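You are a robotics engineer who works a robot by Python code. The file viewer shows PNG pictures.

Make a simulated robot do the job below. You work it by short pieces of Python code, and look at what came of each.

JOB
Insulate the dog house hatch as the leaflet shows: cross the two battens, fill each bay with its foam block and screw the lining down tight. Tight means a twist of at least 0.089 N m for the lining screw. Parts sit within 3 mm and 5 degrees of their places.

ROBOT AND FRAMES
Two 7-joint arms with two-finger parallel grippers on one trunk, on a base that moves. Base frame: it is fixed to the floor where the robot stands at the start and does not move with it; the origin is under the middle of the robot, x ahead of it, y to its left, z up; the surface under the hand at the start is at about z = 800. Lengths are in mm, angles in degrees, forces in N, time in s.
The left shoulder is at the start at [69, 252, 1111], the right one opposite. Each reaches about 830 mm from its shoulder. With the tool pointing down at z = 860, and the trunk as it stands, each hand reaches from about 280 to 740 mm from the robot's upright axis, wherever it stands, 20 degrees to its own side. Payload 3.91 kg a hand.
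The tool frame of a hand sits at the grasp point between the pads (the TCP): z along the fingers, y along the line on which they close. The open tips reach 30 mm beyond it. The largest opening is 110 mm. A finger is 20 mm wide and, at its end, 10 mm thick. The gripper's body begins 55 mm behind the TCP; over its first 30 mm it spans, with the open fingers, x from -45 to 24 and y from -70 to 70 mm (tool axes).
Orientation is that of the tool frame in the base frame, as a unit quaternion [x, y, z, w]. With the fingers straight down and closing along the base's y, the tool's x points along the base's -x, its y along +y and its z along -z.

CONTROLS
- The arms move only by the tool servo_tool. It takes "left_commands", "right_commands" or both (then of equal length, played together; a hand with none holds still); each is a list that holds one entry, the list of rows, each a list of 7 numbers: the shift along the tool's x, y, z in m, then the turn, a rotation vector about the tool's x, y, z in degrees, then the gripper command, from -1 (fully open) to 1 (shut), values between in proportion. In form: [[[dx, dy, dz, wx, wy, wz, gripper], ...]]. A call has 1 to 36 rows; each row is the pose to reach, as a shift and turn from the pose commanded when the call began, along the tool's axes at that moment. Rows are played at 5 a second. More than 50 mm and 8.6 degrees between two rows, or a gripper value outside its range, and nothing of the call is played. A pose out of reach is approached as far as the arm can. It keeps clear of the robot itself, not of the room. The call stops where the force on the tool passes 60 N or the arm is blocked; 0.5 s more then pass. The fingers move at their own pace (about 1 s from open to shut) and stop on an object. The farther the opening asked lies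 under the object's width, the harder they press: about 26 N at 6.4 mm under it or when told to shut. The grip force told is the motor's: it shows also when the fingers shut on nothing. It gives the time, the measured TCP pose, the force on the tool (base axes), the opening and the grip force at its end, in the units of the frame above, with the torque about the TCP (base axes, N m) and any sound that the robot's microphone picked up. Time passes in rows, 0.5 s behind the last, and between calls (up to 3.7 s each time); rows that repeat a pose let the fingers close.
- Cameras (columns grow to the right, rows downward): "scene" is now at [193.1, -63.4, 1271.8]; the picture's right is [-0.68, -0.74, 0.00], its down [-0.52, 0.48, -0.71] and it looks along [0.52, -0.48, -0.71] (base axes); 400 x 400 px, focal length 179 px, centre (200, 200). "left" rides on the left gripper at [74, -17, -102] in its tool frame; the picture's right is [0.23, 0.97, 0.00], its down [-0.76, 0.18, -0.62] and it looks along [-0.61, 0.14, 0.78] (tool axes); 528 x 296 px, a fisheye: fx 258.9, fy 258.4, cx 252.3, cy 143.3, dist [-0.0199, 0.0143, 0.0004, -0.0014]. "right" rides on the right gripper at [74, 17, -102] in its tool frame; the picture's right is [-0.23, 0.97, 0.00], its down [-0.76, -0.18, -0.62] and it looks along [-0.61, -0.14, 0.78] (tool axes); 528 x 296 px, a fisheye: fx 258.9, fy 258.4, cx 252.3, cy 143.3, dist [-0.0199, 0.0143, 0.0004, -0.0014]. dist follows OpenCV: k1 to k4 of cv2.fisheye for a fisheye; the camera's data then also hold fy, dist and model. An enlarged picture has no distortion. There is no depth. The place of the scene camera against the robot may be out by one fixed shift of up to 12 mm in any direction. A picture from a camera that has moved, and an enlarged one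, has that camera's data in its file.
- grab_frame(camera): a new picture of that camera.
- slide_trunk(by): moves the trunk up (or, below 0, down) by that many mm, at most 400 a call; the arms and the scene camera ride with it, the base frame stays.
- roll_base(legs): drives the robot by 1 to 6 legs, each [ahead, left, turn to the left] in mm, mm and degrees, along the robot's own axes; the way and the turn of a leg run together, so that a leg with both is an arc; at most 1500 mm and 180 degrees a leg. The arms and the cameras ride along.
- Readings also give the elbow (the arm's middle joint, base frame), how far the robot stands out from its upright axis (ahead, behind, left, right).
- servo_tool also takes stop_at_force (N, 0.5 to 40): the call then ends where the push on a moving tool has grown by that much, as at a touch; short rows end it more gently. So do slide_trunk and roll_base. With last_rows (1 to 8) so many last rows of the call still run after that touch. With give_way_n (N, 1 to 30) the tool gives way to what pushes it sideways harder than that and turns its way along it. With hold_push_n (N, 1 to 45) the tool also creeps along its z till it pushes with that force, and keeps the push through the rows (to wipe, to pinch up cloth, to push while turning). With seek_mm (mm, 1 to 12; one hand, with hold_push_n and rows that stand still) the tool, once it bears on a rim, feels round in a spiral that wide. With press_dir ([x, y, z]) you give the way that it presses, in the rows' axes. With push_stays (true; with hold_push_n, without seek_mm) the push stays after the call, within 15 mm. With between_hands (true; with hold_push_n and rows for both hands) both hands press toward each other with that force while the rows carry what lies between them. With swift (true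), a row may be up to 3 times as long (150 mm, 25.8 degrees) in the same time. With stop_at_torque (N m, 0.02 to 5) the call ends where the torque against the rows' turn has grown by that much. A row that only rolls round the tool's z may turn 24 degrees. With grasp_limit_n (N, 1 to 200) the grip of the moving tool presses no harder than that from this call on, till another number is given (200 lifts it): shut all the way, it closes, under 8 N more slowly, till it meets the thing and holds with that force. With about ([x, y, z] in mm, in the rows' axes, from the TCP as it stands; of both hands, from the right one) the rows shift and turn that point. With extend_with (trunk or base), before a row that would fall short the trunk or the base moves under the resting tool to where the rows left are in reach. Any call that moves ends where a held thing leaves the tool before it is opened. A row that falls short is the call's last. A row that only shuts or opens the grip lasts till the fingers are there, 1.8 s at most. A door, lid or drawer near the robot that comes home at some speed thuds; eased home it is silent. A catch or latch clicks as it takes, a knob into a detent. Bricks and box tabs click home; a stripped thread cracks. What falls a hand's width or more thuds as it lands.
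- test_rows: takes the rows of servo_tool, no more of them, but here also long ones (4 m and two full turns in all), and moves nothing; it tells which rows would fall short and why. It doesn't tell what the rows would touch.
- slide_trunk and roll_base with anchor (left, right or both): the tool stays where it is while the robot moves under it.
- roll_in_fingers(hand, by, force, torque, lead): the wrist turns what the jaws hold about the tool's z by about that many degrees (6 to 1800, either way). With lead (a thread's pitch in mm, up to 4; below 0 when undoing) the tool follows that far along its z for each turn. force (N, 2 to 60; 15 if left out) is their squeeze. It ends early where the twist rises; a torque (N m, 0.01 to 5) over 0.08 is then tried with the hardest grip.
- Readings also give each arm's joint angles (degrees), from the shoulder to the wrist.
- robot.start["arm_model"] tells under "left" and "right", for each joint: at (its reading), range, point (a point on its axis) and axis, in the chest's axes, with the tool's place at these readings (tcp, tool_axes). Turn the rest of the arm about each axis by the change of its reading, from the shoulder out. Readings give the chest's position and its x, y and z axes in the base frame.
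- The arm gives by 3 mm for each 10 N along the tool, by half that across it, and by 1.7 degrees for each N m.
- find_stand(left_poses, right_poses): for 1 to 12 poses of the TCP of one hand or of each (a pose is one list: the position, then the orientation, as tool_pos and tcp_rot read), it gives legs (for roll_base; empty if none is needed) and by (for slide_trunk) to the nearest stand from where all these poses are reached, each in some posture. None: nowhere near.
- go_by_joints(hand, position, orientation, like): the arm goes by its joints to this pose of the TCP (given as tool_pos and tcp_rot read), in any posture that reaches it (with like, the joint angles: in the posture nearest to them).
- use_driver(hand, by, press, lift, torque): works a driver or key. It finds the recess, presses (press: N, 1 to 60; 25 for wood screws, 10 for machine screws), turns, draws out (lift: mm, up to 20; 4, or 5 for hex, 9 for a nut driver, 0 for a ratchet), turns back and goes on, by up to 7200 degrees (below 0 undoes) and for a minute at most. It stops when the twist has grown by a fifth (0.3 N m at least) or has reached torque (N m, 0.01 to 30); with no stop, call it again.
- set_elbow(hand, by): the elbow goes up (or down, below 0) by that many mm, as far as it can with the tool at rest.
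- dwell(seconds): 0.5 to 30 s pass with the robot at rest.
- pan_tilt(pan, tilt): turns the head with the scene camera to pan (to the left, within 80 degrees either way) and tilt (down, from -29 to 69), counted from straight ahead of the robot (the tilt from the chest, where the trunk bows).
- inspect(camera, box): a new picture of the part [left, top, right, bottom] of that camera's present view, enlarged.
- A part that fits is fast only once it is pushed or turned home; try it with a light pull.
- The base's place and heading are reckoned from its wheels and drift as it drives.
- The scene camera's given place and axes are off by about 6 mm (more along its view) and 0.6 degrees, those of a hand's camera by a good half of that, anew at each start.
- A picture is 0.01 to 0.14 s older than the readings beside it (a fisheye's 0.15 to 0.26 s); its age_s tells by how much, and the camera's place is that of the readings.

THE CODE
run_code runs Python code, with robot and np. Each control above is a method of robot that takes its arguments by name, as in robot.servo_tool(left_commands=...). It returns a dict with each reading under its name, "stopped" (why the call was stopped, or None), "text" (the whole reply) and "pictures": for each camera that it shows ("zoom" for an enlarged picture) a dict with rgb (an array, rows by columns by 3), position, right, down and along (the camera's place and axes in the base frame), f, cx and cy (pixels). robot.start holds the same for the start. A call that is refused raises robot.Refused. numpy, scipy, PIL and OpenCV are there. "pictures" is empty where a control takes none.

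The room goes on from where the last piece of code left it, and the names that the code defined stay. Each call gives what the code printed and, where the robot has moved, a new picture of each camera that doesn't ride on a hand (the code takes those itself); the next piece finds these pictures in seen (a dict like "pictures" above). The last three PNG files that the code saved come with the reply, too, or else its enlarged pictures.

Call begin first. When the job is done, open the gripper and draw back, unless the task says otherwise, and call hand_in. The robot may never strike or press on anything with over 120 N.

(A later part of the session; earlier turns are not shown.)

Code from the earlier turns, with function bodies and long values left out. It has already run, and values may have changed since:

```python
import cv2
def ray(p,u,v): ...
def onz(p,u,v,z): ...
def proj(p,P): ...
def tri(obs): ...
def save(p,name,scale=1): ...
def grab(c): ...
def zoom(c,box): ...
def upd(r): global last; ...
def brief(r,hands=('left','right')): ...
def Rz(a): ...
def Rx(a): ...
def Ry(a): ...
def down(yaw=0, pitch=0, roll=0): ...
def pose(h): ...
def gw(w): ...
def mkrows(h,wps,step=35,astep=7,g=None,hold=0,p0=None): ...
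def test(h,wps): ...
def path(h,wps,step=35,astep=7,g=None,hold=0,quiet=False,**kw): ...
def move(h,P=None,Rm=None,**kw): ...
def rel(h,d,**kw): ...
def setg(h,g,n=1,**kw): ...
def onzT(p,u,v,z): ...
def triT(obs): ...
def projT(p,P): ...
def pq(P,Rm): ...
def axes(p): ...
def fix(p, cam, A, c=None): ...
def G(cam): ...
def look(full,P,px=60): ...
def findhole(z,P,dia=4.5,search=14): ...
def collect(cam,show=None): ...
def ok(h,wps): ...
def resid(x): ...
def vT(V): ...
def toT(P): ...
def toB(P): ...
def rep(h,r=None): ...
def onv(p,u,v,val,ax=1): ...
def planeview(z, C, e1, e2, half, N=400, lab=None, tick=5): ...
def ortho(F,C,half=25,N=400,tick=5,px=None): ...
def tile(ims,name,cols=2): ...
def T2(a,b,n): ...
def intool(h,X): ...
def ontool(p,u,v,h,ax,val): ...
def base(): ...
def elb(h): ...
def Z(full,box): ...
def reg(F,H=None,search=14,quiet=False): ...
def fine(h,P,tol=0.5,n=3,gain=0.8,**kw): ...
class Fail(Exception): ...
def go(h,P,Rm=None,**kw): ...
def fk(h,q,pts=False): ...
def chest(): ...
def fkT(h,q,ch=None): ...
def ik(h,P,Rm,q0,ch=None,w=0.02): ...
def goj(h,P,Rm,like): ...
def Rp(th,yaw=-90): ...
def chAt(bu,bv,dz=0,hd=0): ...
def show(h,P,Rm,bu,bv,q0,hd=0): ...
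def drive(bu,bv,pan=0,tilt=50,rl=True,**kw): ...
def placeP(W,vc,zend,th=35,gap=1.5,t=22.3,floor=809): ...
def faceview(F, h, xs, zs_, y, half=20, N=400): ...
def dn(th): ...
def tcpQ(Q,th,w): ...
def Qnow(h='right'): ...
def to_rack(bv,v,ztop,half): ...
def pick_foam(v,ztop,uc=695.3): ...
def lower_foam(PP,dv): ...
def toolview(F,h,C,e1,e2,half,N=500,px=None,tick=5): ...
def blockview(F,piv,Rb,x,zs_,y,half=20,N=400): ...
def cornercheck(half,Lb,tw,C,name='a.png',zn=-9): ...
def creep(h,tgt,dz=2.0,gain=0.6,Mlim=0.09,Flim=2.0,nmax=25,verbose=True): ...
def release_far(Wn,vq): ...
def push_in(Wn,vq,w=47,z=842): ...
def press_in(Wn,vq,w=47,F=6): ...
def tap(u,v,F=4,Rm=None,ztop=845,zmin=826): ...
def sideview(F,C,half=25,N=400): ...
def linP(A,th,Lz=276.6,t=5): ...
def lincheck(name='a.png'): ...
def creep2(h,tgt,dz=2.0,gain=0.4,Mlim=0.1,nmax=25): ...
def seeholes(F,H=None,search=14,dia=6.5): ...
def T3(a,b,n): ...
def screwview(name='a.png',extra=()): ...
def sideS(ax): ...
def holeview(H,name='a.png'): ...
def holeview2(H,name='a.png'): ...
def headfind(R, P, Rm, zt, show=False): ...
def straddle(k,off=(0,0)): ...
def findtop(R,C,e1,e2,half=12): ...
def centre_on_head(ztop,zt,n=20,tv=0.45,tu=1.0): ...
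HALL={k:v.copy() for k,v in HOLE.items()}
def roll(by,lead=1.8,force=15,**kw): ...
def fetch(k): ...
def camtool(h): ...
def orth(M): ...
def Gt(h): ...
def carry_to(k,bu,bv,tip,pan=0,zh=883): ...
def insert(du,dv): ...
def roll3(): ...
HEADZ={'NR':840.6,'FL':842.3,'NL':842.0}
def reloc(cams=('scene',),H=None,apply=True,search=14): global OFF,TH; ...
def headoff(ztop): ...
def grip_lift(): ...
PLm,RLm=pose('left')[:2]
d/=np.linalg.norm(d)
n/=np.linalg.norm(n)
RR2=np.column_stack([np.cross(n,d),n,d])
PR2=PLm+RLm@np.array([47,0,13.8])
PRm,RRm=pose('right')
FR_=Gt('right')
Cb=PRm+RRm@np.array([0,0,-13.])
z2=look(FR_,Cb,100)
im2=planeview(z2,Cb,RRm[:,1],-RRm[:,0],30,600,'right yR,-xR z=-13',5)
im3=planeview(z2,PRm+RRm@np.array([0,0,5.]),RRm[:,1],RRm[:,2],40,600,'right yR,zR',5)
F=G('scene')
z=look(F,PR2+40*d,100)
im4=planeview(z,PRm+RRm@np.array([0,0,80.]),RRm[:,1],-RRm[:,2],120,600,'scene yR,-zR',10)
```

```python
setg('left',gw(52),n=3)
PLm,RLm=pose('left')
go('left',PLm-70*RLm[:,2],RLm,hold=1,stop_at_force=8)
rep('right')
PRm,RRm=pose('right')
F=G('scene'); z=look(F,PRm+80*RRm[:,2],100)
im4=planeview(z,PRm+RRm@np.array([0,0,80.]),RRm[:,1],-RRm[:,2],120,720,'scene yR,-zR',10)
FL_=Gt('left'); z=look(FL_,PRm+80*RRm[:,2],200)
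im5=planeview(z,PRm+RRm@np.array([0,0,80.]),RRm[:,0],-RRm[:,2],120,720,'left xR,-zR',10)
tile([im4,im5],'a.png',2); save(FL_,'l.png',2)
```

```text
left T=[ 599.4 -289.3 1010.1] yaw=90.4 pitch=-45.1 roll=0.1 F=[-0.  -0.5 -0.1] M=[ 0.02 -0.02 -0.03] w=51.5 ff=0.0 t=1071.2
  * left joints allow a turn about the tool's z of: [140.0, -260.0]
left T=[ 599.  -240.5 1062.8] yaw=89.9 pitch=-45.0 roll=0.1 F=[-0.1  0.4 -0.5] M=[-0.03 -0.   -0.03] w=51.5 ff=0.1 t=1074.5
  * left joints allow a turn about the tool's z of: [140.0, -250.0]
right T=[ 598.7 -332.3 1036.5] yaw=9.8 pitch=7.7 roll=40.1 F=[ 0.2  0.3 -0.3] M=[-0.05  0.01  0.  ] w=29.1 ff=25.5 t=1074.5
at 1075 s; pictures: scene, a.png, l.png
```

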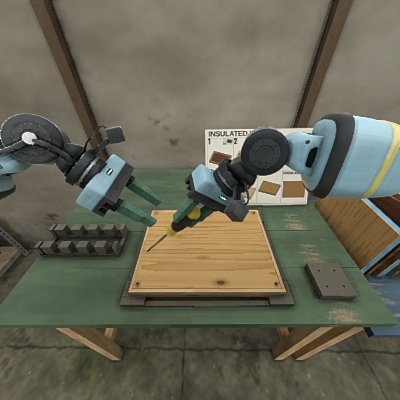

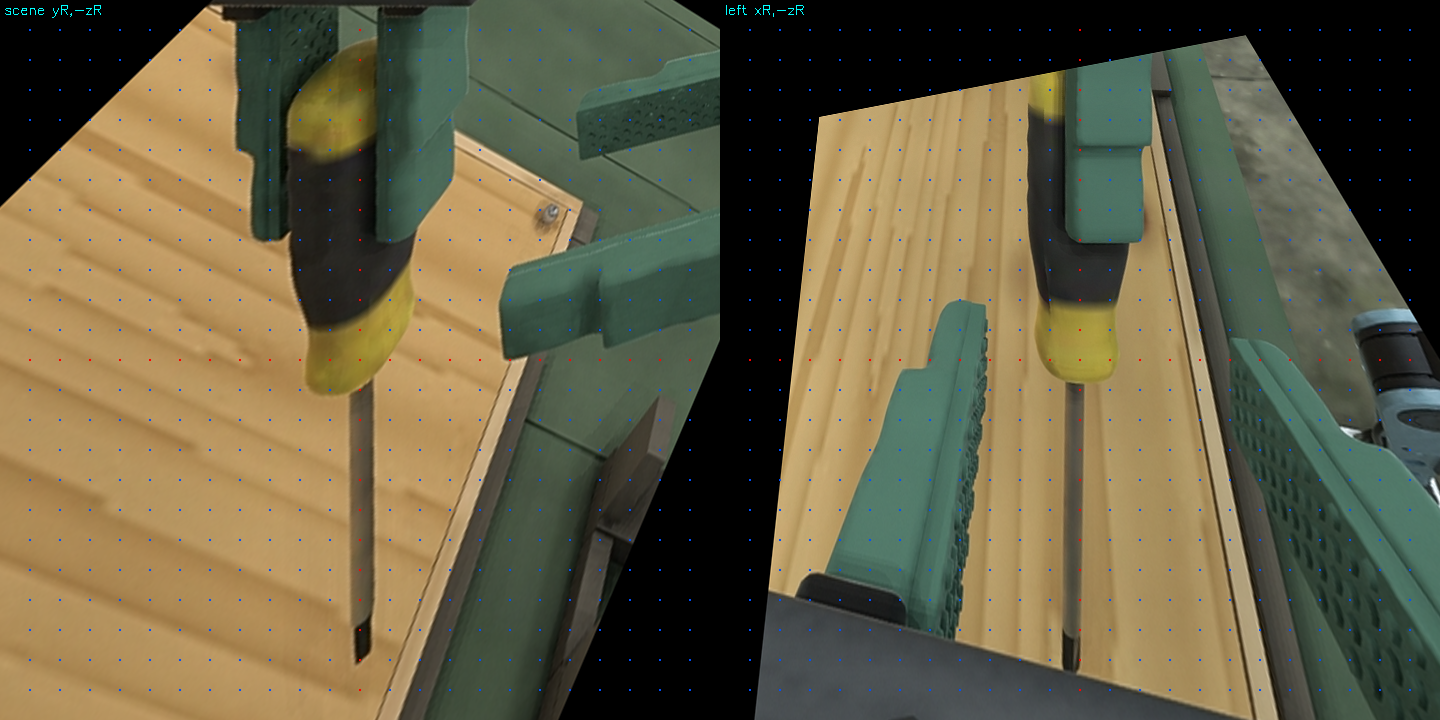

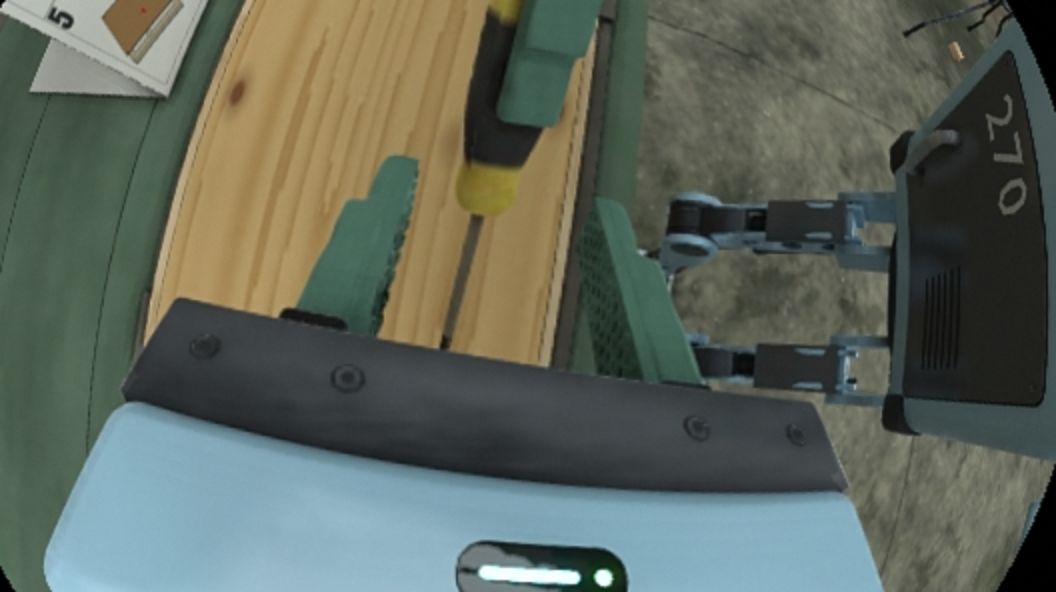

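```python
go('left',[560,-60,1100],down(90),hold=0)
go('right',[600,-420,1075],down(0),hold=1)
print(elb('right'))
F=G('scene'); save(F,'s.png',2)
FR_=Gt('right'); save(FR_,'r.png',2)
PRm,RRm=pose('right')
tp=PRm+RRm@np.array([0,0,180.])
z=look(F,tp,30); z2=look(FR_,tp,40)
im4=planeview(z,tp,RRm[:,1],-RRm[:,2],15,600,'scene yR,-zR',1)
im5=planeview(z2,tp,RRm[:,1],-RRm[:,0],15,600,'right yR,-xR',1)
tile([im4,im5],'a.png',2)
```

```text
left T=[ 559.2  -60.  1098.4] yaw=90.2 pitch=-0.3 roll=0.0 F=[0.2 0.3 0.2] M=[-0.   -0.02 -0.03] w=51.5 ff=0.0 t=1076.4
  * left joints allow a turn about the tool's z of: [140.0, -210.0]
right T=[ 599.3 -421.5 1076.5] yaw=-0.2 pitch=0.1 roll=0.2 F=[-0.1  0.4 -0.3] M=[0.02 0.01 0.01] w=29.1 ff=26.1 t=1078.5
  * right joints allow a turn about the tool's z of: [120.0, -250.0]
right elbow [ 469. -703. 1279.] joints [144.9, 21.5, -103.7, 95.6, 115.7, -85.0, 70.5] chest [ 163. -357. 1143.]
None
at 1078 s; pictures: scene, s.png, r.png, a.png
```

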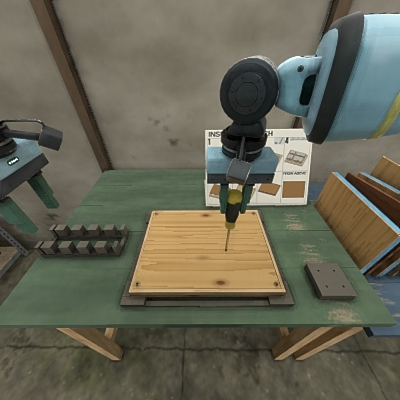

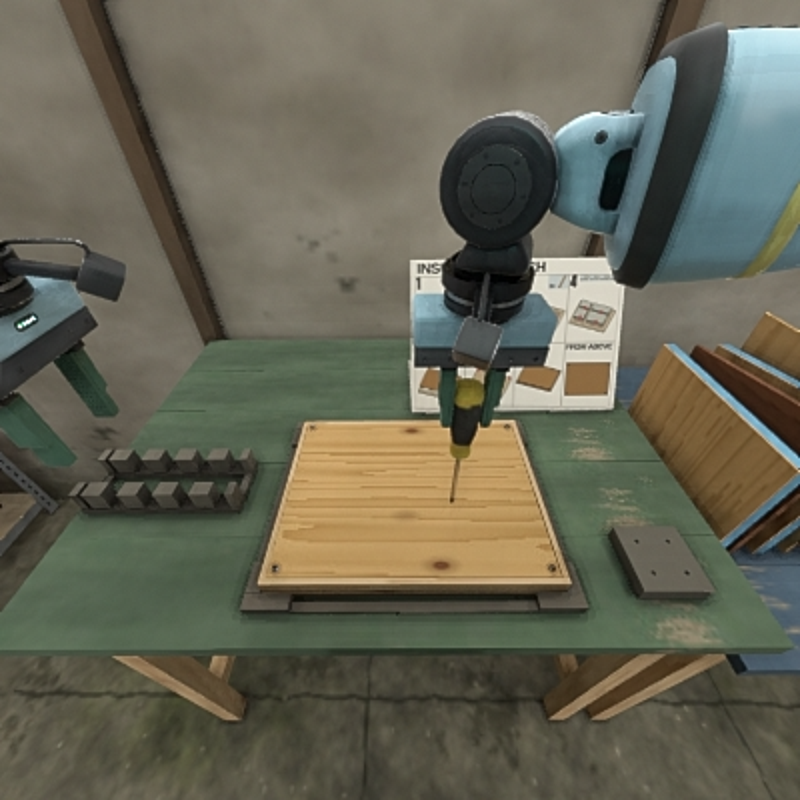

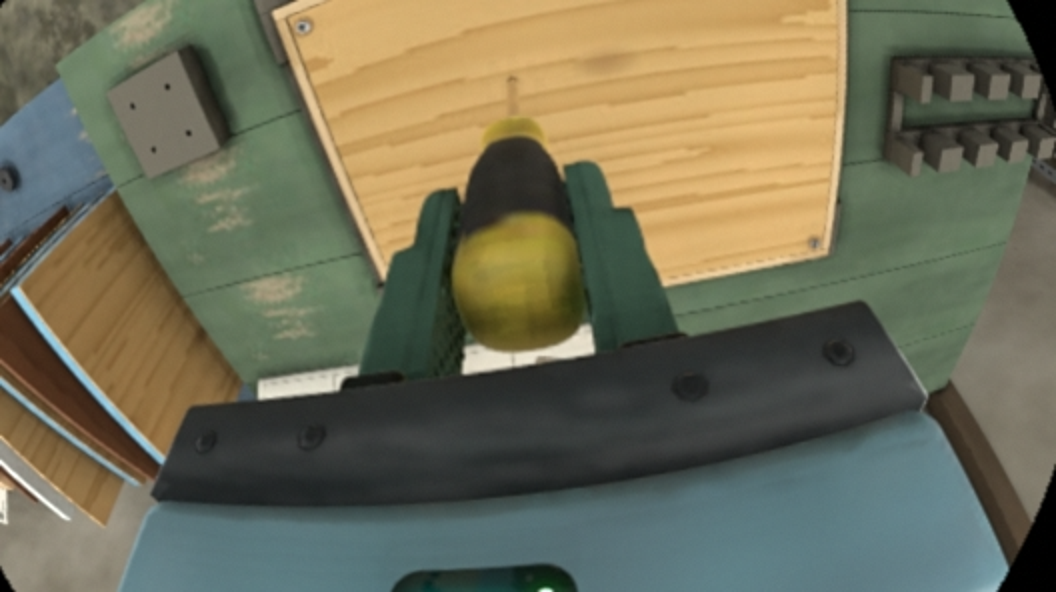

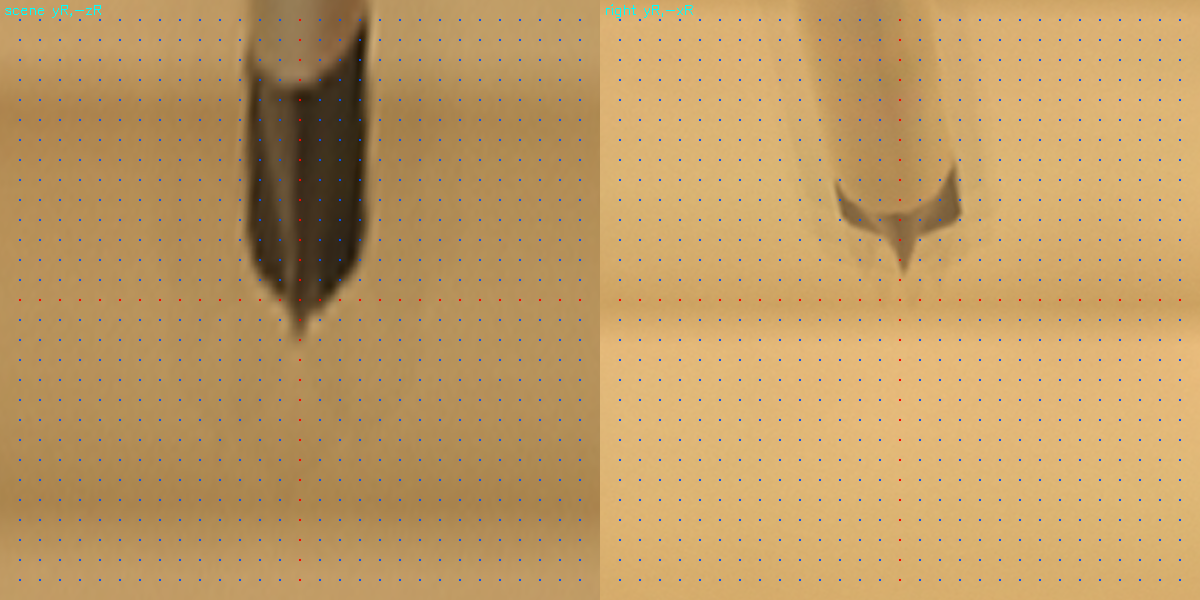

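```python
ims=[];TC=[]
for yaw in (0,90,180,90,0,-90):
    go('right',[600,-400,1075],down(yaw),hold=2,quiet=True)
    PRm,RRm=pose('right'); F=G('scene')
    tp=PRm+RRm@np.array([0,0,180.])
    z=look(F,tp,30)
    cam=np.array(z['position']) if 'position' in z else None
    ims.append(planeview(z,tp,np.array([0,-1.,0]),np.array([0,0,1.]),15,450,'yaw %d'%yaw,1))
    TC.append((yaw,PRm,RRm,z))
    rep('right')
tile(ims,'a.png',3); elb('right'); print(z.keys())
```

```text
right T=[ 600.  -398.  1073.4] yaw=-0.2 pitch=0.0 roll=-0.1 F=[-0.3 -0.8 -1.4] M=[-0.05 -0.01  0.02] w=29.1 ff=26.2 t=1079.3
right T=[ 600.1 -401.1 1075.4] yaw=90.1 pitch=-0.0 roll=0.0 F=[-0.1  0.4  0. ] M=[-0.01 -0.02  0.01] w=29.1 ff=25.7 t=1082.3
right T=[ 601.2 -400.6 1073.4] yaw=-179.9 pitch=0.1 roll=0.1 F=[ 0.6  0.1 -0.8] M=[-0.01 -0.   -0.02] w=29.1 ff=26.2 t=1085.4
right T=[ 599.3 -400.8 1077.3] yaw=90.1 pitch=-0.0 roll=0.0 F=[ 0.6  0.8 -0.9] M=[ 0.03 -0.02 -0.04] w=29.1 ff=25.6 t=1088.8
right T=[ 599.3 -398.9 1075.1] yaw=-0.0 pitch=-0.0 roll=0.0 F=[ 1.  -0.  -0.8] M=[-0.05  0.01 -0.01] w=29.1 ff=25.8 t=1091.9
right T=[ 600.4 -400.8 1075.2] yaw=-89.8 pitch=-0.1 roll=-0.1 F=[-0.6  0.3 -0.4] M=[ 0.02 -0.02  0.  ] w=29.2 ff=26.3 t=1095.1
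right elbow [ 464. -676. 1308.] joints [149.2, 16.5, -110.9, 93.1, 121.2, -79.3, 158.0] chest [ 163. -357. 1148.]
dict_keys(['position', 'right', 'down', 'along', 'f', 'cx', 'cy', 'age_s', 'rgb', 'raw', 'A', 'cam'])
at 1095 s; pictures: scene, a.png
```

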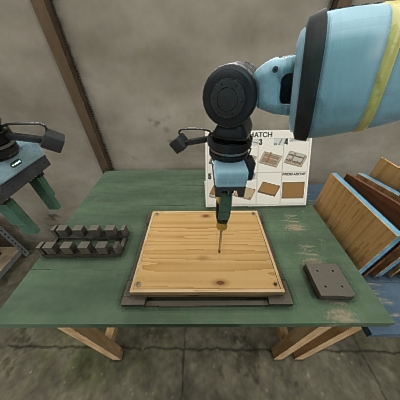

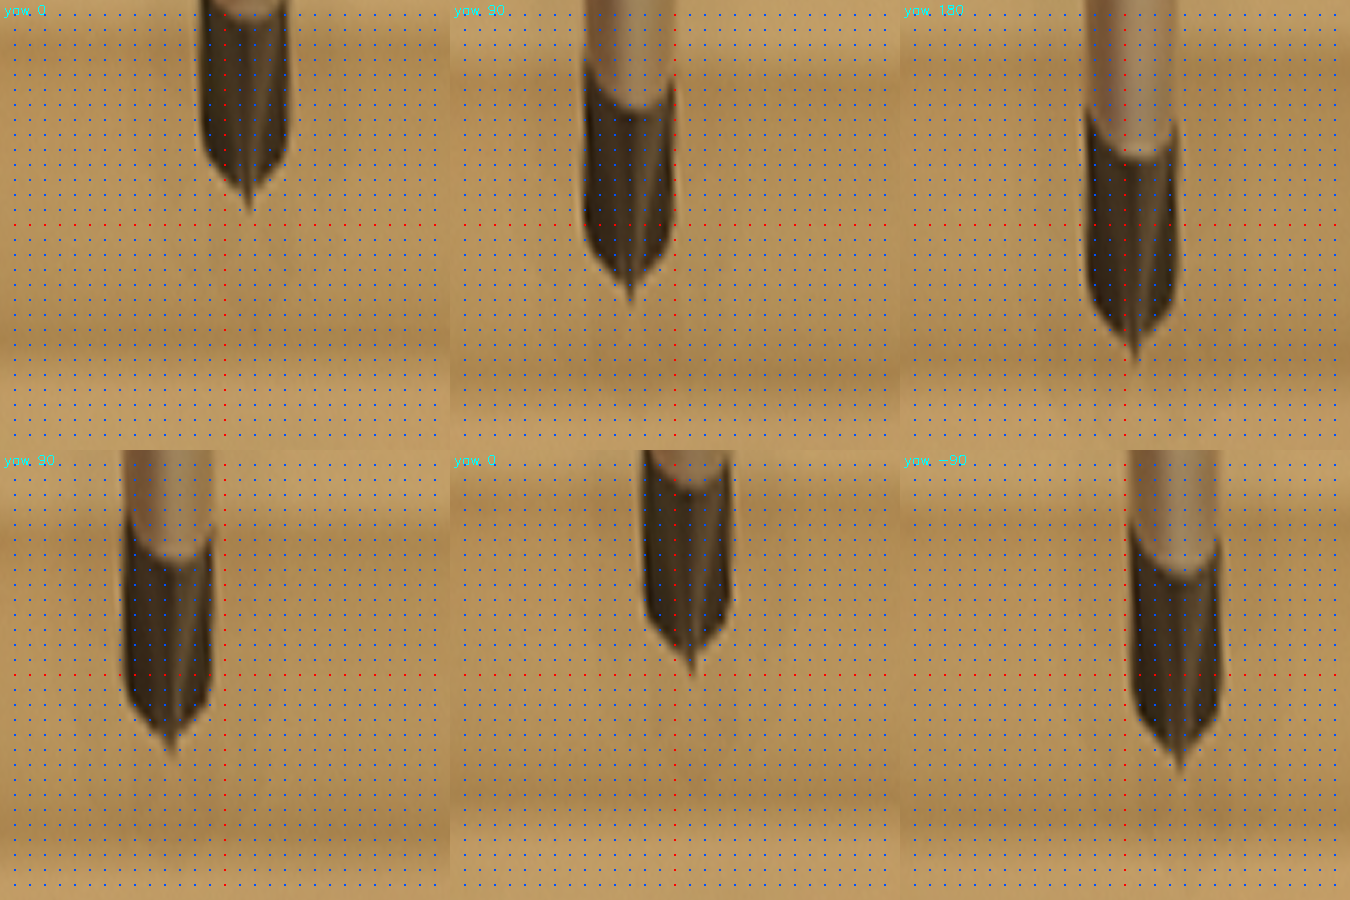

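```python
TIP=np.array([-3.5,0,184.])
print(HALL,HEADZ)
go('right',[600,-420,1075],down(0),hold=0,quiet=True)
for k,H in HALL.items() if isinstance(HALL,dict) else []:
    P=np.array([H[0],H[1],842+5+184.])
    print(k,[ (y,ok('right',[(P+[0,0,30],down(0)),(P,down(0)),(P,down(y/2)),(P,down(y))])) for y in (-90,120)])
```

```text
{'NL': array([ 539.95, -188.8 ,  836.1 ]), 'FL': array([ 801.05, -188.8 ,  836.1 ]), 'FR': array([ 801.05, -550.2 ,  836.1 ]), 'NR': array([ 539.95, -550.2 ,  836.1 ])} {'NR': 840.6, 'FL': 842.3, 'NL': 842.0, 'FR': 842.0}
NOT OK right hand would fall short: row 3, 4, 5, 6, 7, 8 (row 3: the arm would meet the robot's body; short by 30.0 mm and 0.0 degrees; the last pose is in reach with the trunk moved by 50.0 mm; with extend_with the robot looks for a place from which the rows are in reach)
NOT OK right hand would fall short: row 3, 4, 5, 6, 7, 8, 9 (row 3: the arm would meet the robot's body; short by 30.0 mm and 0.0 degrees; the last pose is in reach with the trunk moved by 50.0 mm; with extend_with the robot looks for a place from which the rows are in reach)
NL [(-90, False), (120, False)]
NOT OK right hand would fall short: row 3, 4, 5, 6, 7, 8, 9 (row 3: the arm would meet the robot's body; short by 66.0 mm and 0.0 degrees; no clear posture reaches the last pose from here; it does with the base 141.0 mm ahead and 141.0 to the left; with extend_with the robot looks for a place from which the rows are in reach)
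NOT OK right hand would fall short: row 3, 4, 5, 6, 7, 8, 9, 10 (row 3: the arm would meet the robot's body; short by 66.0 mm and 0.0 degrees; no clear posture reaches the last pose from here; it does with the base 141.0 mm ahead and 141.0 to the left; with extend_with the robot looks for a place from which the rows are in reach)
FL [(-90, False), (120, False)]
FR [(-90, True), (120, True)]
NR [(-90, True), (120, True)]
at 1098 s; pictures: scene
```

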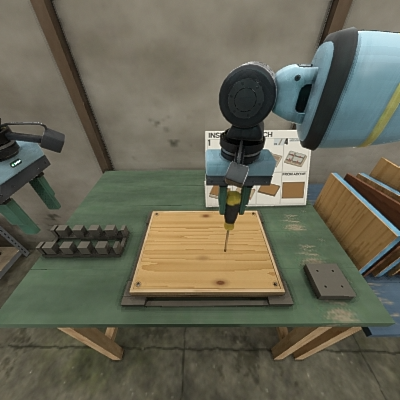

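```python
def tipP():
    P,R=pose('right'); return P+R@TIP
def gotip(Pt,R=None,**k):
    R=down(0) if R is None else R
    return go('right',np.array(Pt,float)-R@TIP,R,**k)
def aimview(k,name='a.png'):
    H=HALL[k]; C=np.array([H[0],H[1],HEADZ[k]])
    t=tipP(); print('tip-head',(t-C).round(2))
    F=G('scene'); z=look(F,C,30); z2=look(Gt('right'),C,40)
    e1=np.array([0,-1.,0]); e2=np.array([1.,0,0])
    ims=[planeview(z,C,e1,e2,15,600,'scene',1),planeview(z2,C,e1,e2,15,600,'right',1)]
    for im,zz in zip(ims,(z,z2)):
        px=projT(zz,t); q=onzT(zz,np.ravel(px),C[2]); 
        a=(q-C)@e1; b=(q-C)@e2
        cv2.circle(im,(int(300+a*20),int(300-b*20)),5,(0,255,0),1)
    tile(ims,name,2)
    return z,z2
H=HALL['NR']
gotip([H[0],H[1],890],hold=0,quiet=True)
gotip([H[0],H[1],HEADZ['NR']+12],hold=2)
zz=aimview('NR'); elb('right')
```

```text
right T=[ 537.4 -552.5 1036.5] yaw=-0.0 pitch=0.3 roll=0.1 F=[-0.6 -0.4 -1.9] M=[0.   0.02 0.  ] w=29.2 ff=26.4 t=1100.7
  * right joints allow a turn about the tool's z of: [100.0, -240.0]
tip-head [ 2.04 -2.05 11.92]
Traceback (most recent call last):
  File "code155", line 21, in <module>
    zz=aimview('NR'); elb('right')
  File "code155", line 13, in aimview
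    px=projT(zz,t); q=onzT(zz,np.ravel(px),C[2]);
                      ~~~~^^^^^^^^^^^^^^^^^^^^^^
TypeError: onzT() missing 1 required positional argument: 'z'
at 1101 s; pictures: scene, 1829_zoom.png, 1831_zoom.png
```

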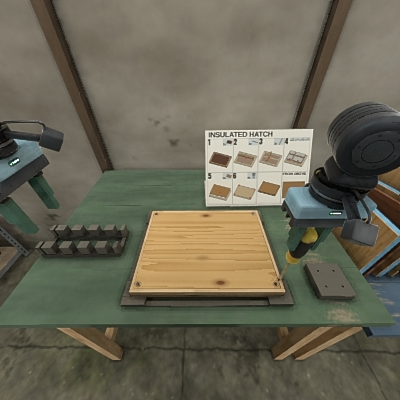

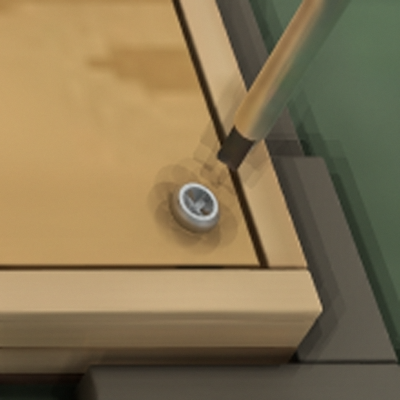

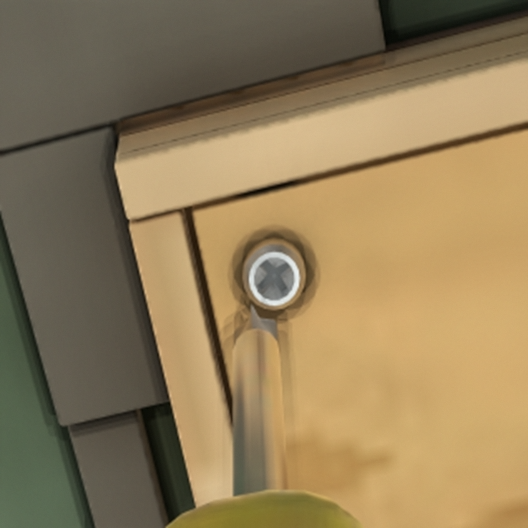

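```python
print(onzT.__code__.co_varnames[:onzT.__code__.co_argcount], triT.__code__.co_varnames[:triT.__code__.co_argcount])
def aimview(k,name='a.png'):
    H=HALL[k]; C=np.array([H[0],H[1],HEADZ[k]])
    t=tipP(); print('tip-head',(t-C).round(2))
    F=G('scene'); z=look(F,C,30); z2=look(Gt('right'),C,40)
    e1=np.array([0,-1.,0]); e2=np.array([1.,0,0])
    ims=[planeview(z,C,e1,e2,20,800,'scene',1),planeview(z2,C,e1,e2,20,800,'right',1)]
    for im,zz in zip(ims,(z,z2)):
        px=np.ravel(projT(zz,t)); q=onzT(zz,px[0],px[1],C[2]); 
        a=(q-C)@e1; b=(q-C)@e2
        cv2.circle(im,(int(400+a*20),int(400-b*20)),5,(0,255,0),1)
    tile(ims,name,2)
    return z,z2
zz=aimview('NR'); elb('right')
```

```text
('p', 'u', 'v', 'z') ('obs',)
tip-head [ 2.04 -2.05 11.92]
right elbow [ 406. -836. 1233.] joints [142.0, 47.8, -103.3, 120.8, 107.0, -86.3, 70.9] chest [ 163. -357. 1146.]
at 1101 s; pictures: a.png
```

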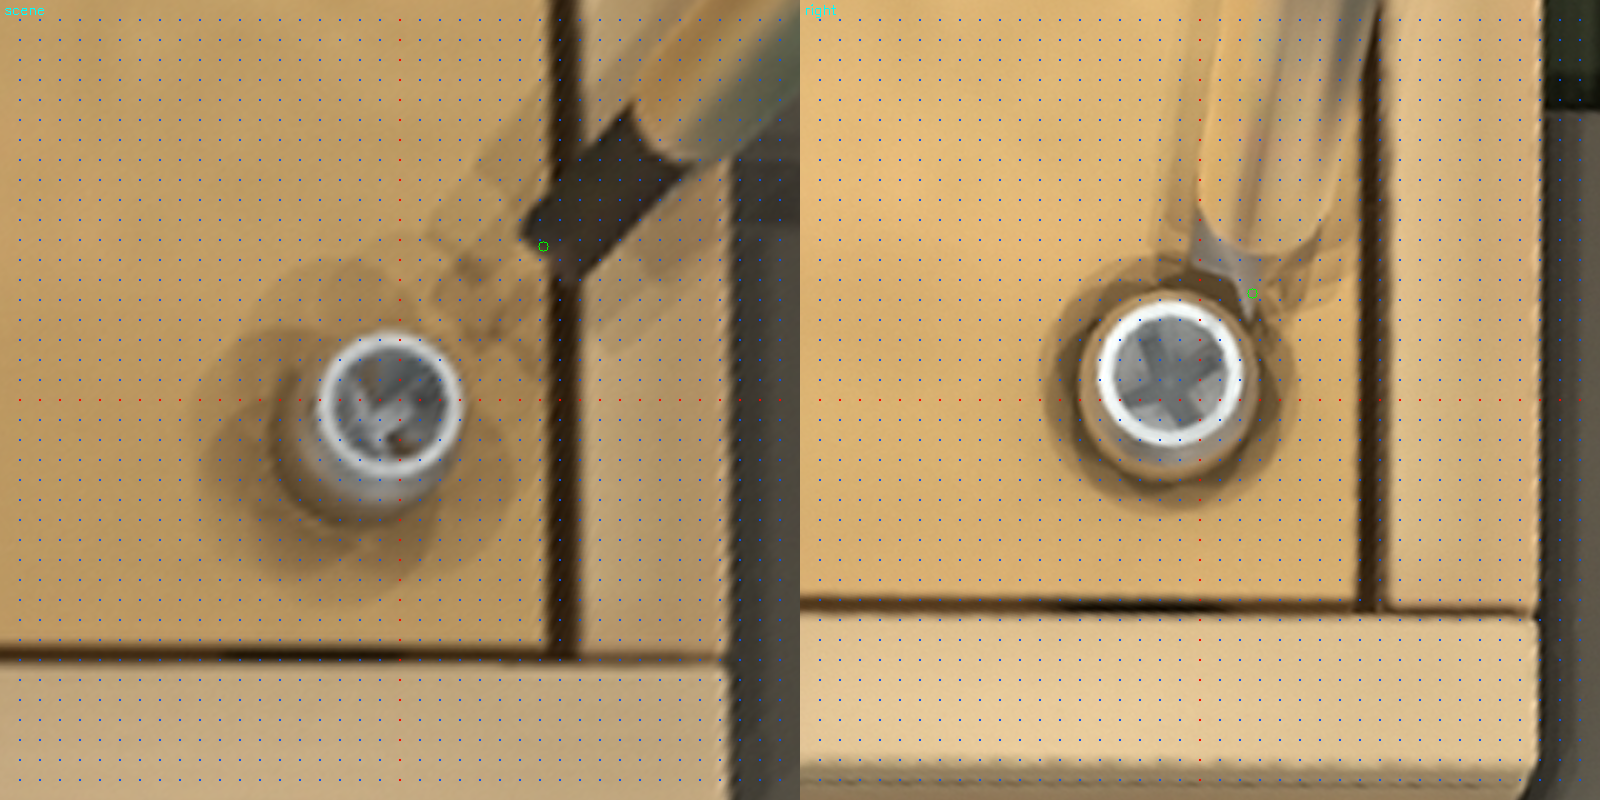

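```python
TIPC=np.array([-4.2,-0.1,184.])
e1=np.array([0,-1.,0]); e2=np.array([1.,0,0])
def headerr(k):
    H=HALL[k]; C=np.array([H[0],H[1],HEADZ[k]])
    R_=Gt('right')
    a,b,s,im=findtop(R_,C,e1,e2)
    P,R=pose('right'); t=P+R@TIPC
    return C+a*e1+b*e2-t,s,im
def aim(k,h=6,tol=0.8,n=6):
    for i in range(n):
        e,s,im=headerr(k); print(k,'head-tip',e.round(2),'score',round(float(s),2))
        if np.hypot(e[0],e[1])<tol and abs(e[2]+h)<1.6: return im
        if np.hypot(e[0],e[1])>12: print('too far'); return im
        P,R=pose('right'); t=P+R@TIP
        gotip(t+e+[0,0,h],hold=2,quiet=True,stop_at_force=5)
    print('not converged'); return im
e,s,im=headerr('NR'); print(e,s)
im=aim('NR')
zz=aimview('NR'); rep('right')
```

```text
[ -1.41   3.68 -11.93] 0.8852982521057129
NR head-tip [ -1.41   3.68 -11.93] score 0.89
NR head-tip [-0.11 -1.4  -4.79] score 0.57
NR head-tip [-0.35  0.2  -5.52] score 0.56
tip-head [-0.83  1.38  5.52]
right T=[ 534.8 -548.2 1030.1] yaw=-0.0 pitch=0.3 roll=-0.2 F=[-0.1  0.4 -1.4] M=[ 0.    0.04 -0.03] w=29.2 ff=26.0 t=1102.4
at 1102 s; pictures: scene, a.png
```

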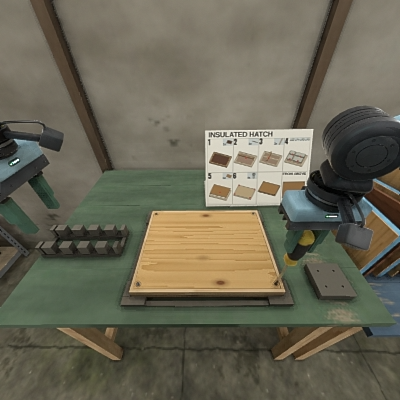

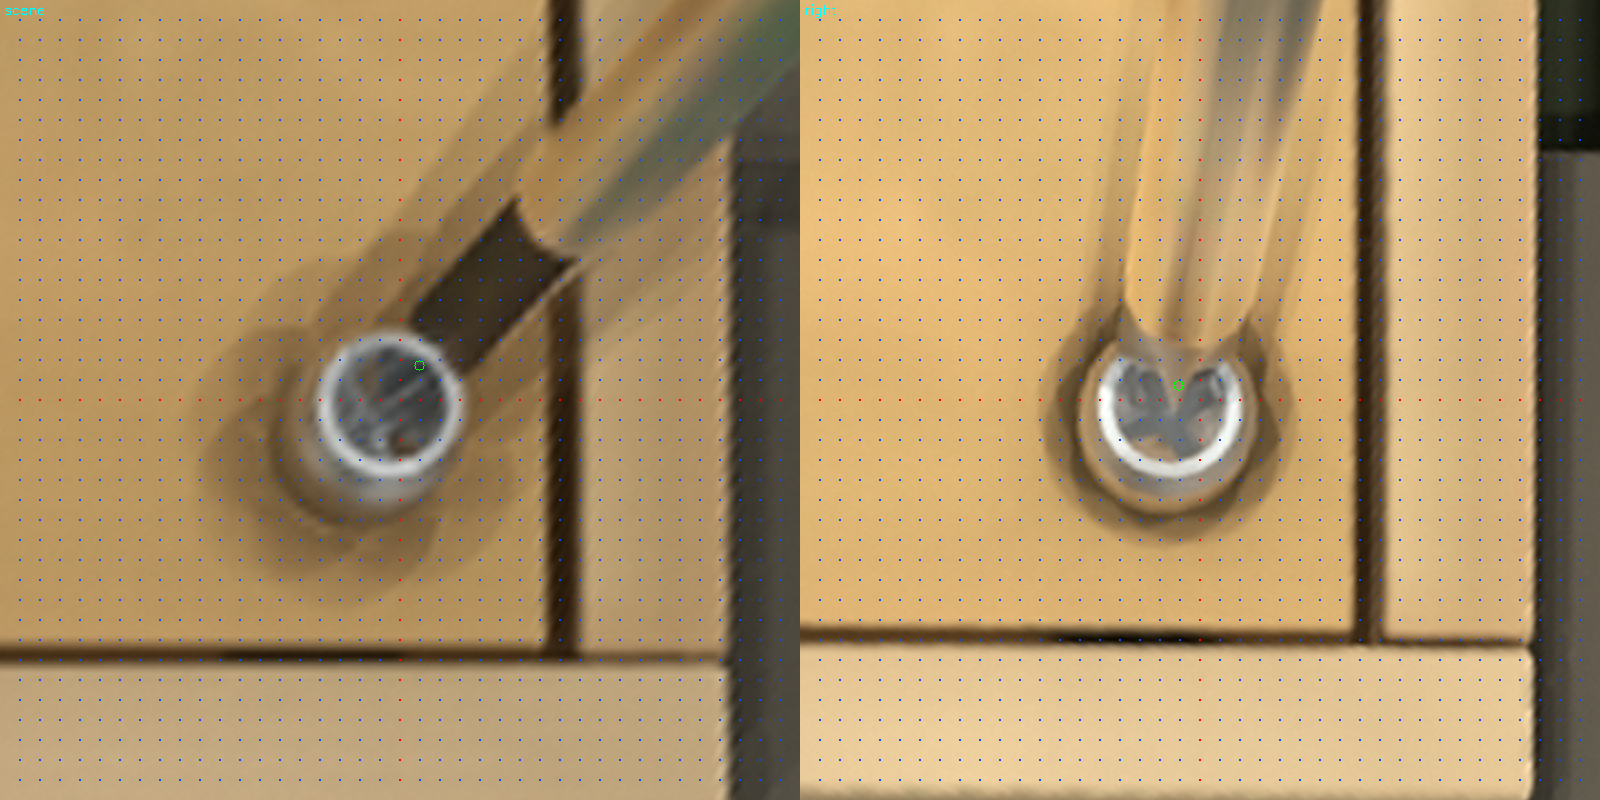

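```python
r=robot.use_driver(hand='right',by=720,press=10,lift=4,torque=0.15); upd(r)
print(r['text']); rep('right'); elb('right')
print([k for k in r.keys()])
zz=aimview('NR')
```

```text
t: 1130.6
left_tool_pos: [501.8, -264.9, 1098.9]
left_tcp_rot: [-0.563, 0.827, 0.001, 0.0]
left_wrist_force: [-0.4, -0.8, -0.4]
left_moment: [0.02, 0.04, 0.0]
left_width: 51.5
left_finger_force: 0.1
left_joint angles: [141.8, 58.3, -94.7, 111.2, -71.5, 100.8, -36.2]
left_elbow: [397.2, 16.3, 1221.5]
right_tool_pos: [302.5, -709.8, 1020.6]
right_tcp_rot: [-0.464, 0.886, -0.012, -0.01]
right_wrist_force: [-0.7, -0.6, -0.5]
right_moment: [0.0, 0.0, 0.02]
right_width: 29.2
right_finger_force: 26.6
right_joint angles: [124.7, 46.9, -86.2, 121.1, 99.0, -97.0, -1.8]
right_elbow: [98.0, -931.1, 1176.7]
trunk travel left (down, up): [-402.0, 112.0]
robot x, y, heading: [-18.9, -376.7, -21.4]
stands out: [501.0, 290.0, 589.0, 540.0]
chest position: [23.5, -393.3, 1148.4]
chest axes: [[0.8334, -0.3239, -0.4477], [0.3622, 0.9321, -0.0001], [0.4174, -0.162, 0.8942]]
head pan, tilt: [-0.1, 39.9]
turned: 36.0
stopped: the twist has grown
right T=[ 538.3 -548.2 1020.6] yaw=76.9 pitch=-1.7 roll=-0.7 F=[-0.4 -0.8 -0.5] M=[0.   0.   0.02] w=29.2 ff=26.6 t=1130.6
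right elbow [ 430. -829. 1177.] joints [124.7, 46.9, -86.2, 121.1, 99.0, -97.0, -1.8] chest [ 162. -357. 1148.]
['stopped', 'text', 't', 'left_tool_pos', 'left_tcp_rot', 'left_wrist_force', 'left_moment', 'left_width', 'left_finger_force', 'left_joint angles', 'left_elbow', 'right_tool_pos', 'right_tcp_rot', 'right_wrist_force', 'right_moment', 'right_width', 'right_finger_force', 'right_joint angles', 'right_elbow', 'trunk travel left (down, up)', 'robot x, y, heading', 'stands out', 'chest position', 'chest axes', 'head pan, tilt', 'turned', 'pictures']
tip-head [ 0.09 -0.29 -4.01]
at 1131 s; pictures: scene, a.png
```

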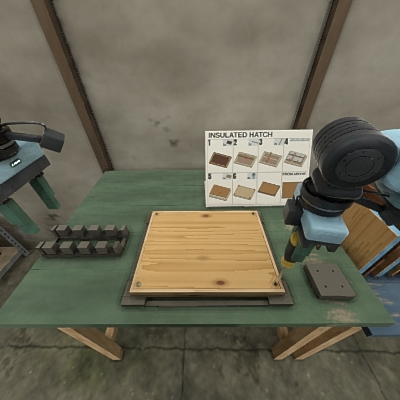

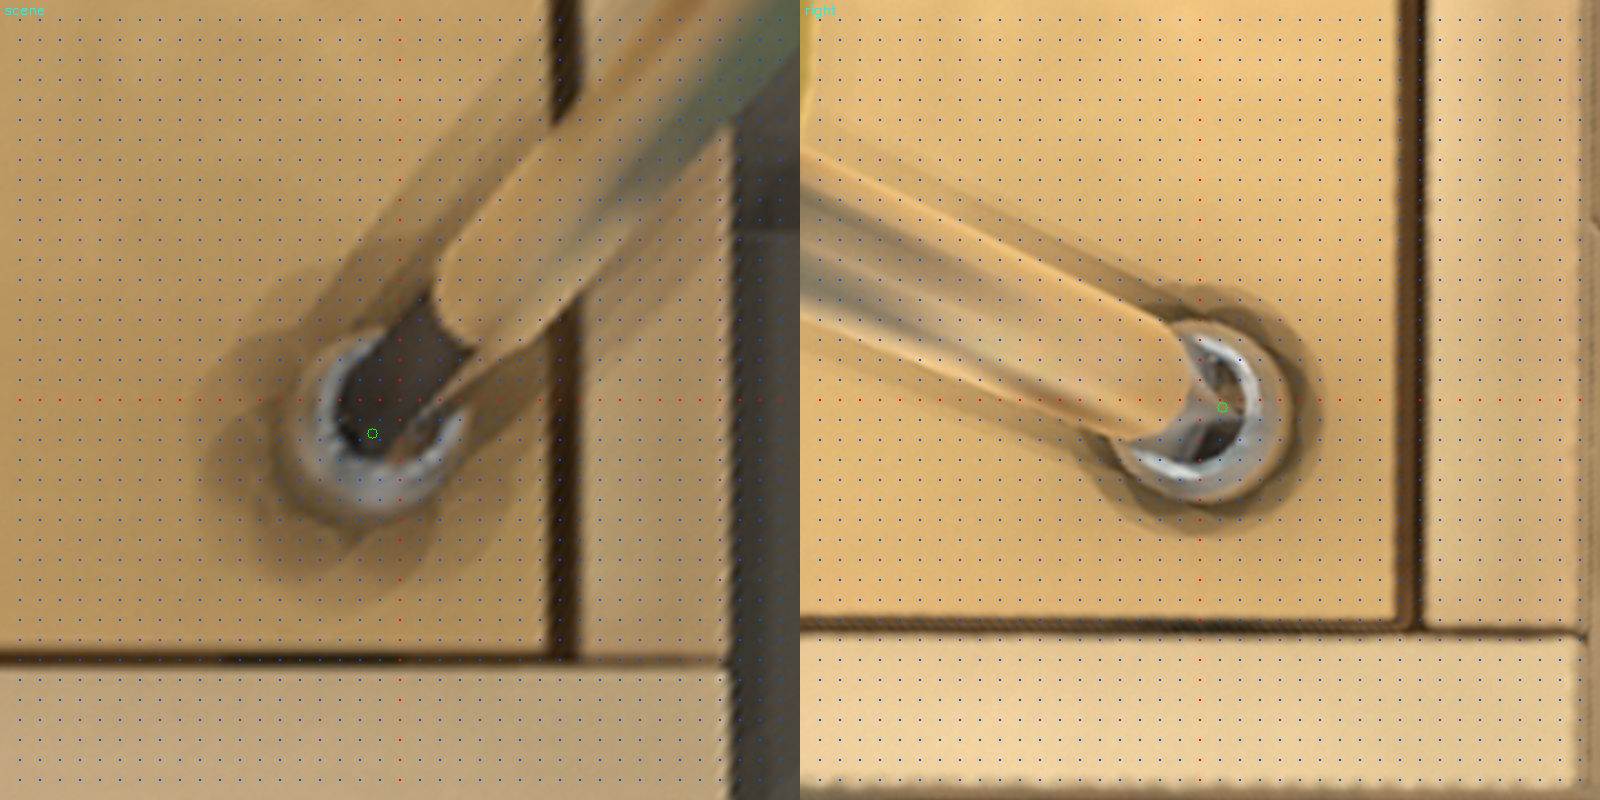

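```python
def tw(r):
    P,R=pose('right'); ax=R@TIP/np.linalg.norm(TIP)
    M=vT(np.array(r['right_moment'])); Fv=vT(np.array(r['right_wrist_force']))
    return float(M@ax),Fv
def rd(n=6):
    v=[];Fs=[]
    for i in range(n):
        r=robot.dwell(seconds=0.5); upd(r); a,b=tw(r); v.append(a);Fs.append(b)
    return np.round(v,3),np.mean(Fs,0).round(1)
print('baseline',rd())
r=robot.servo_tool(right_commands=[[[0,0,0,0,0,0,1]]*8],hold_push_n=10); upd(r)
print(r['text'][-400:]); print(tw(r)); rep('right'); print(tipP())
```

```text
baseline (array([ 0.  ,  0.03, -0.  ,  0.02,  0.01,  0.  ]), array([-0.1, -0.2, -0.2]))
 -1.9]
right_elbow: [99.7, -929.9, 1176.9]
right joints allow a turn about the tool's z of: [170.0, -170.0]
trunk travel left (down, up): [-402.0, 112.0]
robot x, y, heading: [-18.9, -376.7, -21.4]
stands out: [500.0, 290.0, 589.0, 539.0]
chest position: [23.4, -392.7, 1147.8]
chest axes: [[0.8337, -0.324, -0.4471], [0.3622, 0.9321, -0.0002], [0.4168, -0.1618, 0.8945]]
head pan, tilt: [-0.1, 39.9]
(-0.032129660767246014, array([-1.19, -0.8 ,  9.3 ]))
right T=[ 538.6 -547.9 1020.6] yaw=77.1 pitch=-1.6 roll=-0.6 F=[-1.2 -0.8  9.3] M=[-0.07  0.15  0.03] w=29.2 ff=25.8 t=1136.0
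[ 540.06 -549.91  836.58]
at 1136 s; pictures: scene
```

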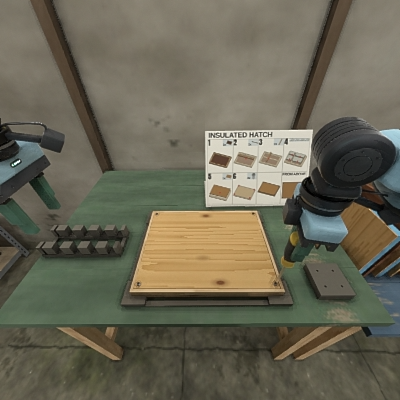

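```python
axT=TIP/np.linalg.norm(TIP)
def turn(deg,push=10,n=3):
    w=list(axT*deg)
    rows=[[0,0,0]+[x/2 for x in w]+[1]]+[[0,0,0]+w+[1]]*n
    r=robot.servo_tool(right_commands=[rows],hold_push_n=push,about=list(TIP)); upd(r)
    if r['stopped']: print('stopped',r['stopped'])
    return r
def yawR():
    P,R=pose('right'); return np.degrees(np.arctan2(-R[0,1],R[1,1]))
for i in range(8):
    r=turn(3); a,Fv=tw(r); v,Fm=rd(4)
    print(i,'yaw',round(yawR(),1),'tw',round(a,3),v,v.mean().round(3),Fm,tipP().round(1))
    if -v.mean()>0.12: break
```

```text
0 yaw 74.4 tw -0.042 [-0.06 -0.05 -0.04 -0.05] -0.052 [-0.2  0.1  8.4] [ 540.  -548.7  836.3]
1 yaw 71.2 tw -0.091 [-0.04 -0.07 -0.02 -0.02] -0.038 [-0.   0.1  8.4] [ 539.8 -549.1  836.3]
2 yaw 68.5 tw -0.07 [-0.07 -0.03  0.01 -0.05] -0.035 [-0.3  0.5  8.6] [ 540.5 -548.8  834.7]
3 yaw 65.5 tw -0.061 [-0.09  0.02 -0.05 -0.04] -0.042 [-0.7 -0.5  9. ] [ 541.  -549.3  835.9]
4 yaw 62.4 tw -0.131 [-0.08 -0.07 -0.02 -0.01] -0.047 [-0.3 -0.5  8.8] [ 540.3 -550.3  836.7]
5 yaw 59.4 tw -0.172 [-0.09 -0.04 -0.06 -0.05] -0.062 [-0.7 -0.5  8.7] [ 539.5 -549.7  835.2]
6 yaw 56.4 tw -0.212 [-0.12 -0.11 -0.08 -0.1 ] -0.104 [-1.1 -0.4  8.5] [ 540.9 -549.7  836.5]
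7 yaw 53.4 tw -0.142 [-0.12 -0.14 -0.06 -0.07] -0.099 [-0.6 -0.2  8.5] [ 540.2 -548.6  835.9]
at 1161 s; pictures: scene
```

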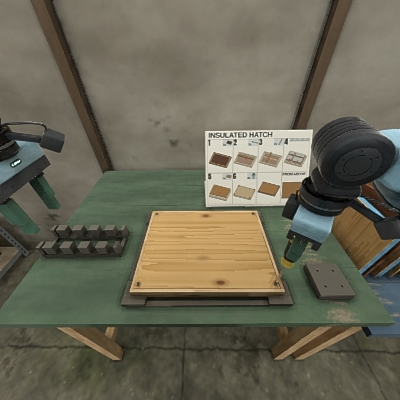

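```python
print(r['text']); print(rd(6)); rep('right')
zz=aimview('NR')
FR_=Gt('right'); save(FR_,'r.png',2)
```

```text
t: 1159.0
left_tool_pos: [501.1, -264.5, 1097.5]
left_tcp_rot: [-0.563, 0.827, 0.0, 0.0]
left_wrist_force: [0.6, 0.1, 0.0]
left_mean force: [-0.06, 0.0, 0.14]
left_moment: [0.01, -0.01, -0.03]
left_width: 51.5
left_finger_force: 0.1
left_joint angles: [141.7, 58.3, -94.7, 111.2, -71.5, 100.8, -36.2]
left_elbow: [397.2, 16.3, 1221.5]
right_tool_pos: [302.9, -708.0, 1019.9]
right_tcp_rot: [-0.276, 0.961, -0.012, -0.009]
right_wrist_force: [-0.1, 0.4, 8.4]
right_mean force: [-0.07, 0.23, 8.75]
right_moment: [-0.09, 0.07, 0.14]
right_width: 29.2
right_finger_force: 26.1
right_joint angles: [124.6, 46.8, -86.2, 120.7, 99.3, -97.1, 21.3]
right_elbow: [99.3, -930.1, 1179.0]
right joints allow a turn about the tool's z of: [150.0, -190.0]
trunk travel left (down, up): [-402.0, 112.0]
robot x, y, heading: [-18.9, -376.7, -21.4]
stands out: [500.0, 290.0, 589.0, 539.0]
chest position: [23.5, -392.7, 1147.8]
chest axes: [[0.8337, -0.324, -0.4472], [0.3622, 0.9321, -0.0002], [0.4169, -0.1618, 0.8945]]
head pan, tilt: [-0.1, 39.9]
(array([-0.04, -0.05, -0.05, -0.08, -0.11, -0.05]), array([-0.2, -0.3,  8.5]))
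right T=[ 538.  -546.4 1019.9] yaw=53.3 pitch=-1.2 roll=-1.0 F=[-0.8 -0.1  8.7] M=[-0.02  0.09  0.05] w=29.2 ff=26.1 t=1164.2
tip-head [ 0.28  1.6  -4.71]
at 1164 s; pictures: scene, a.png, r.png
```

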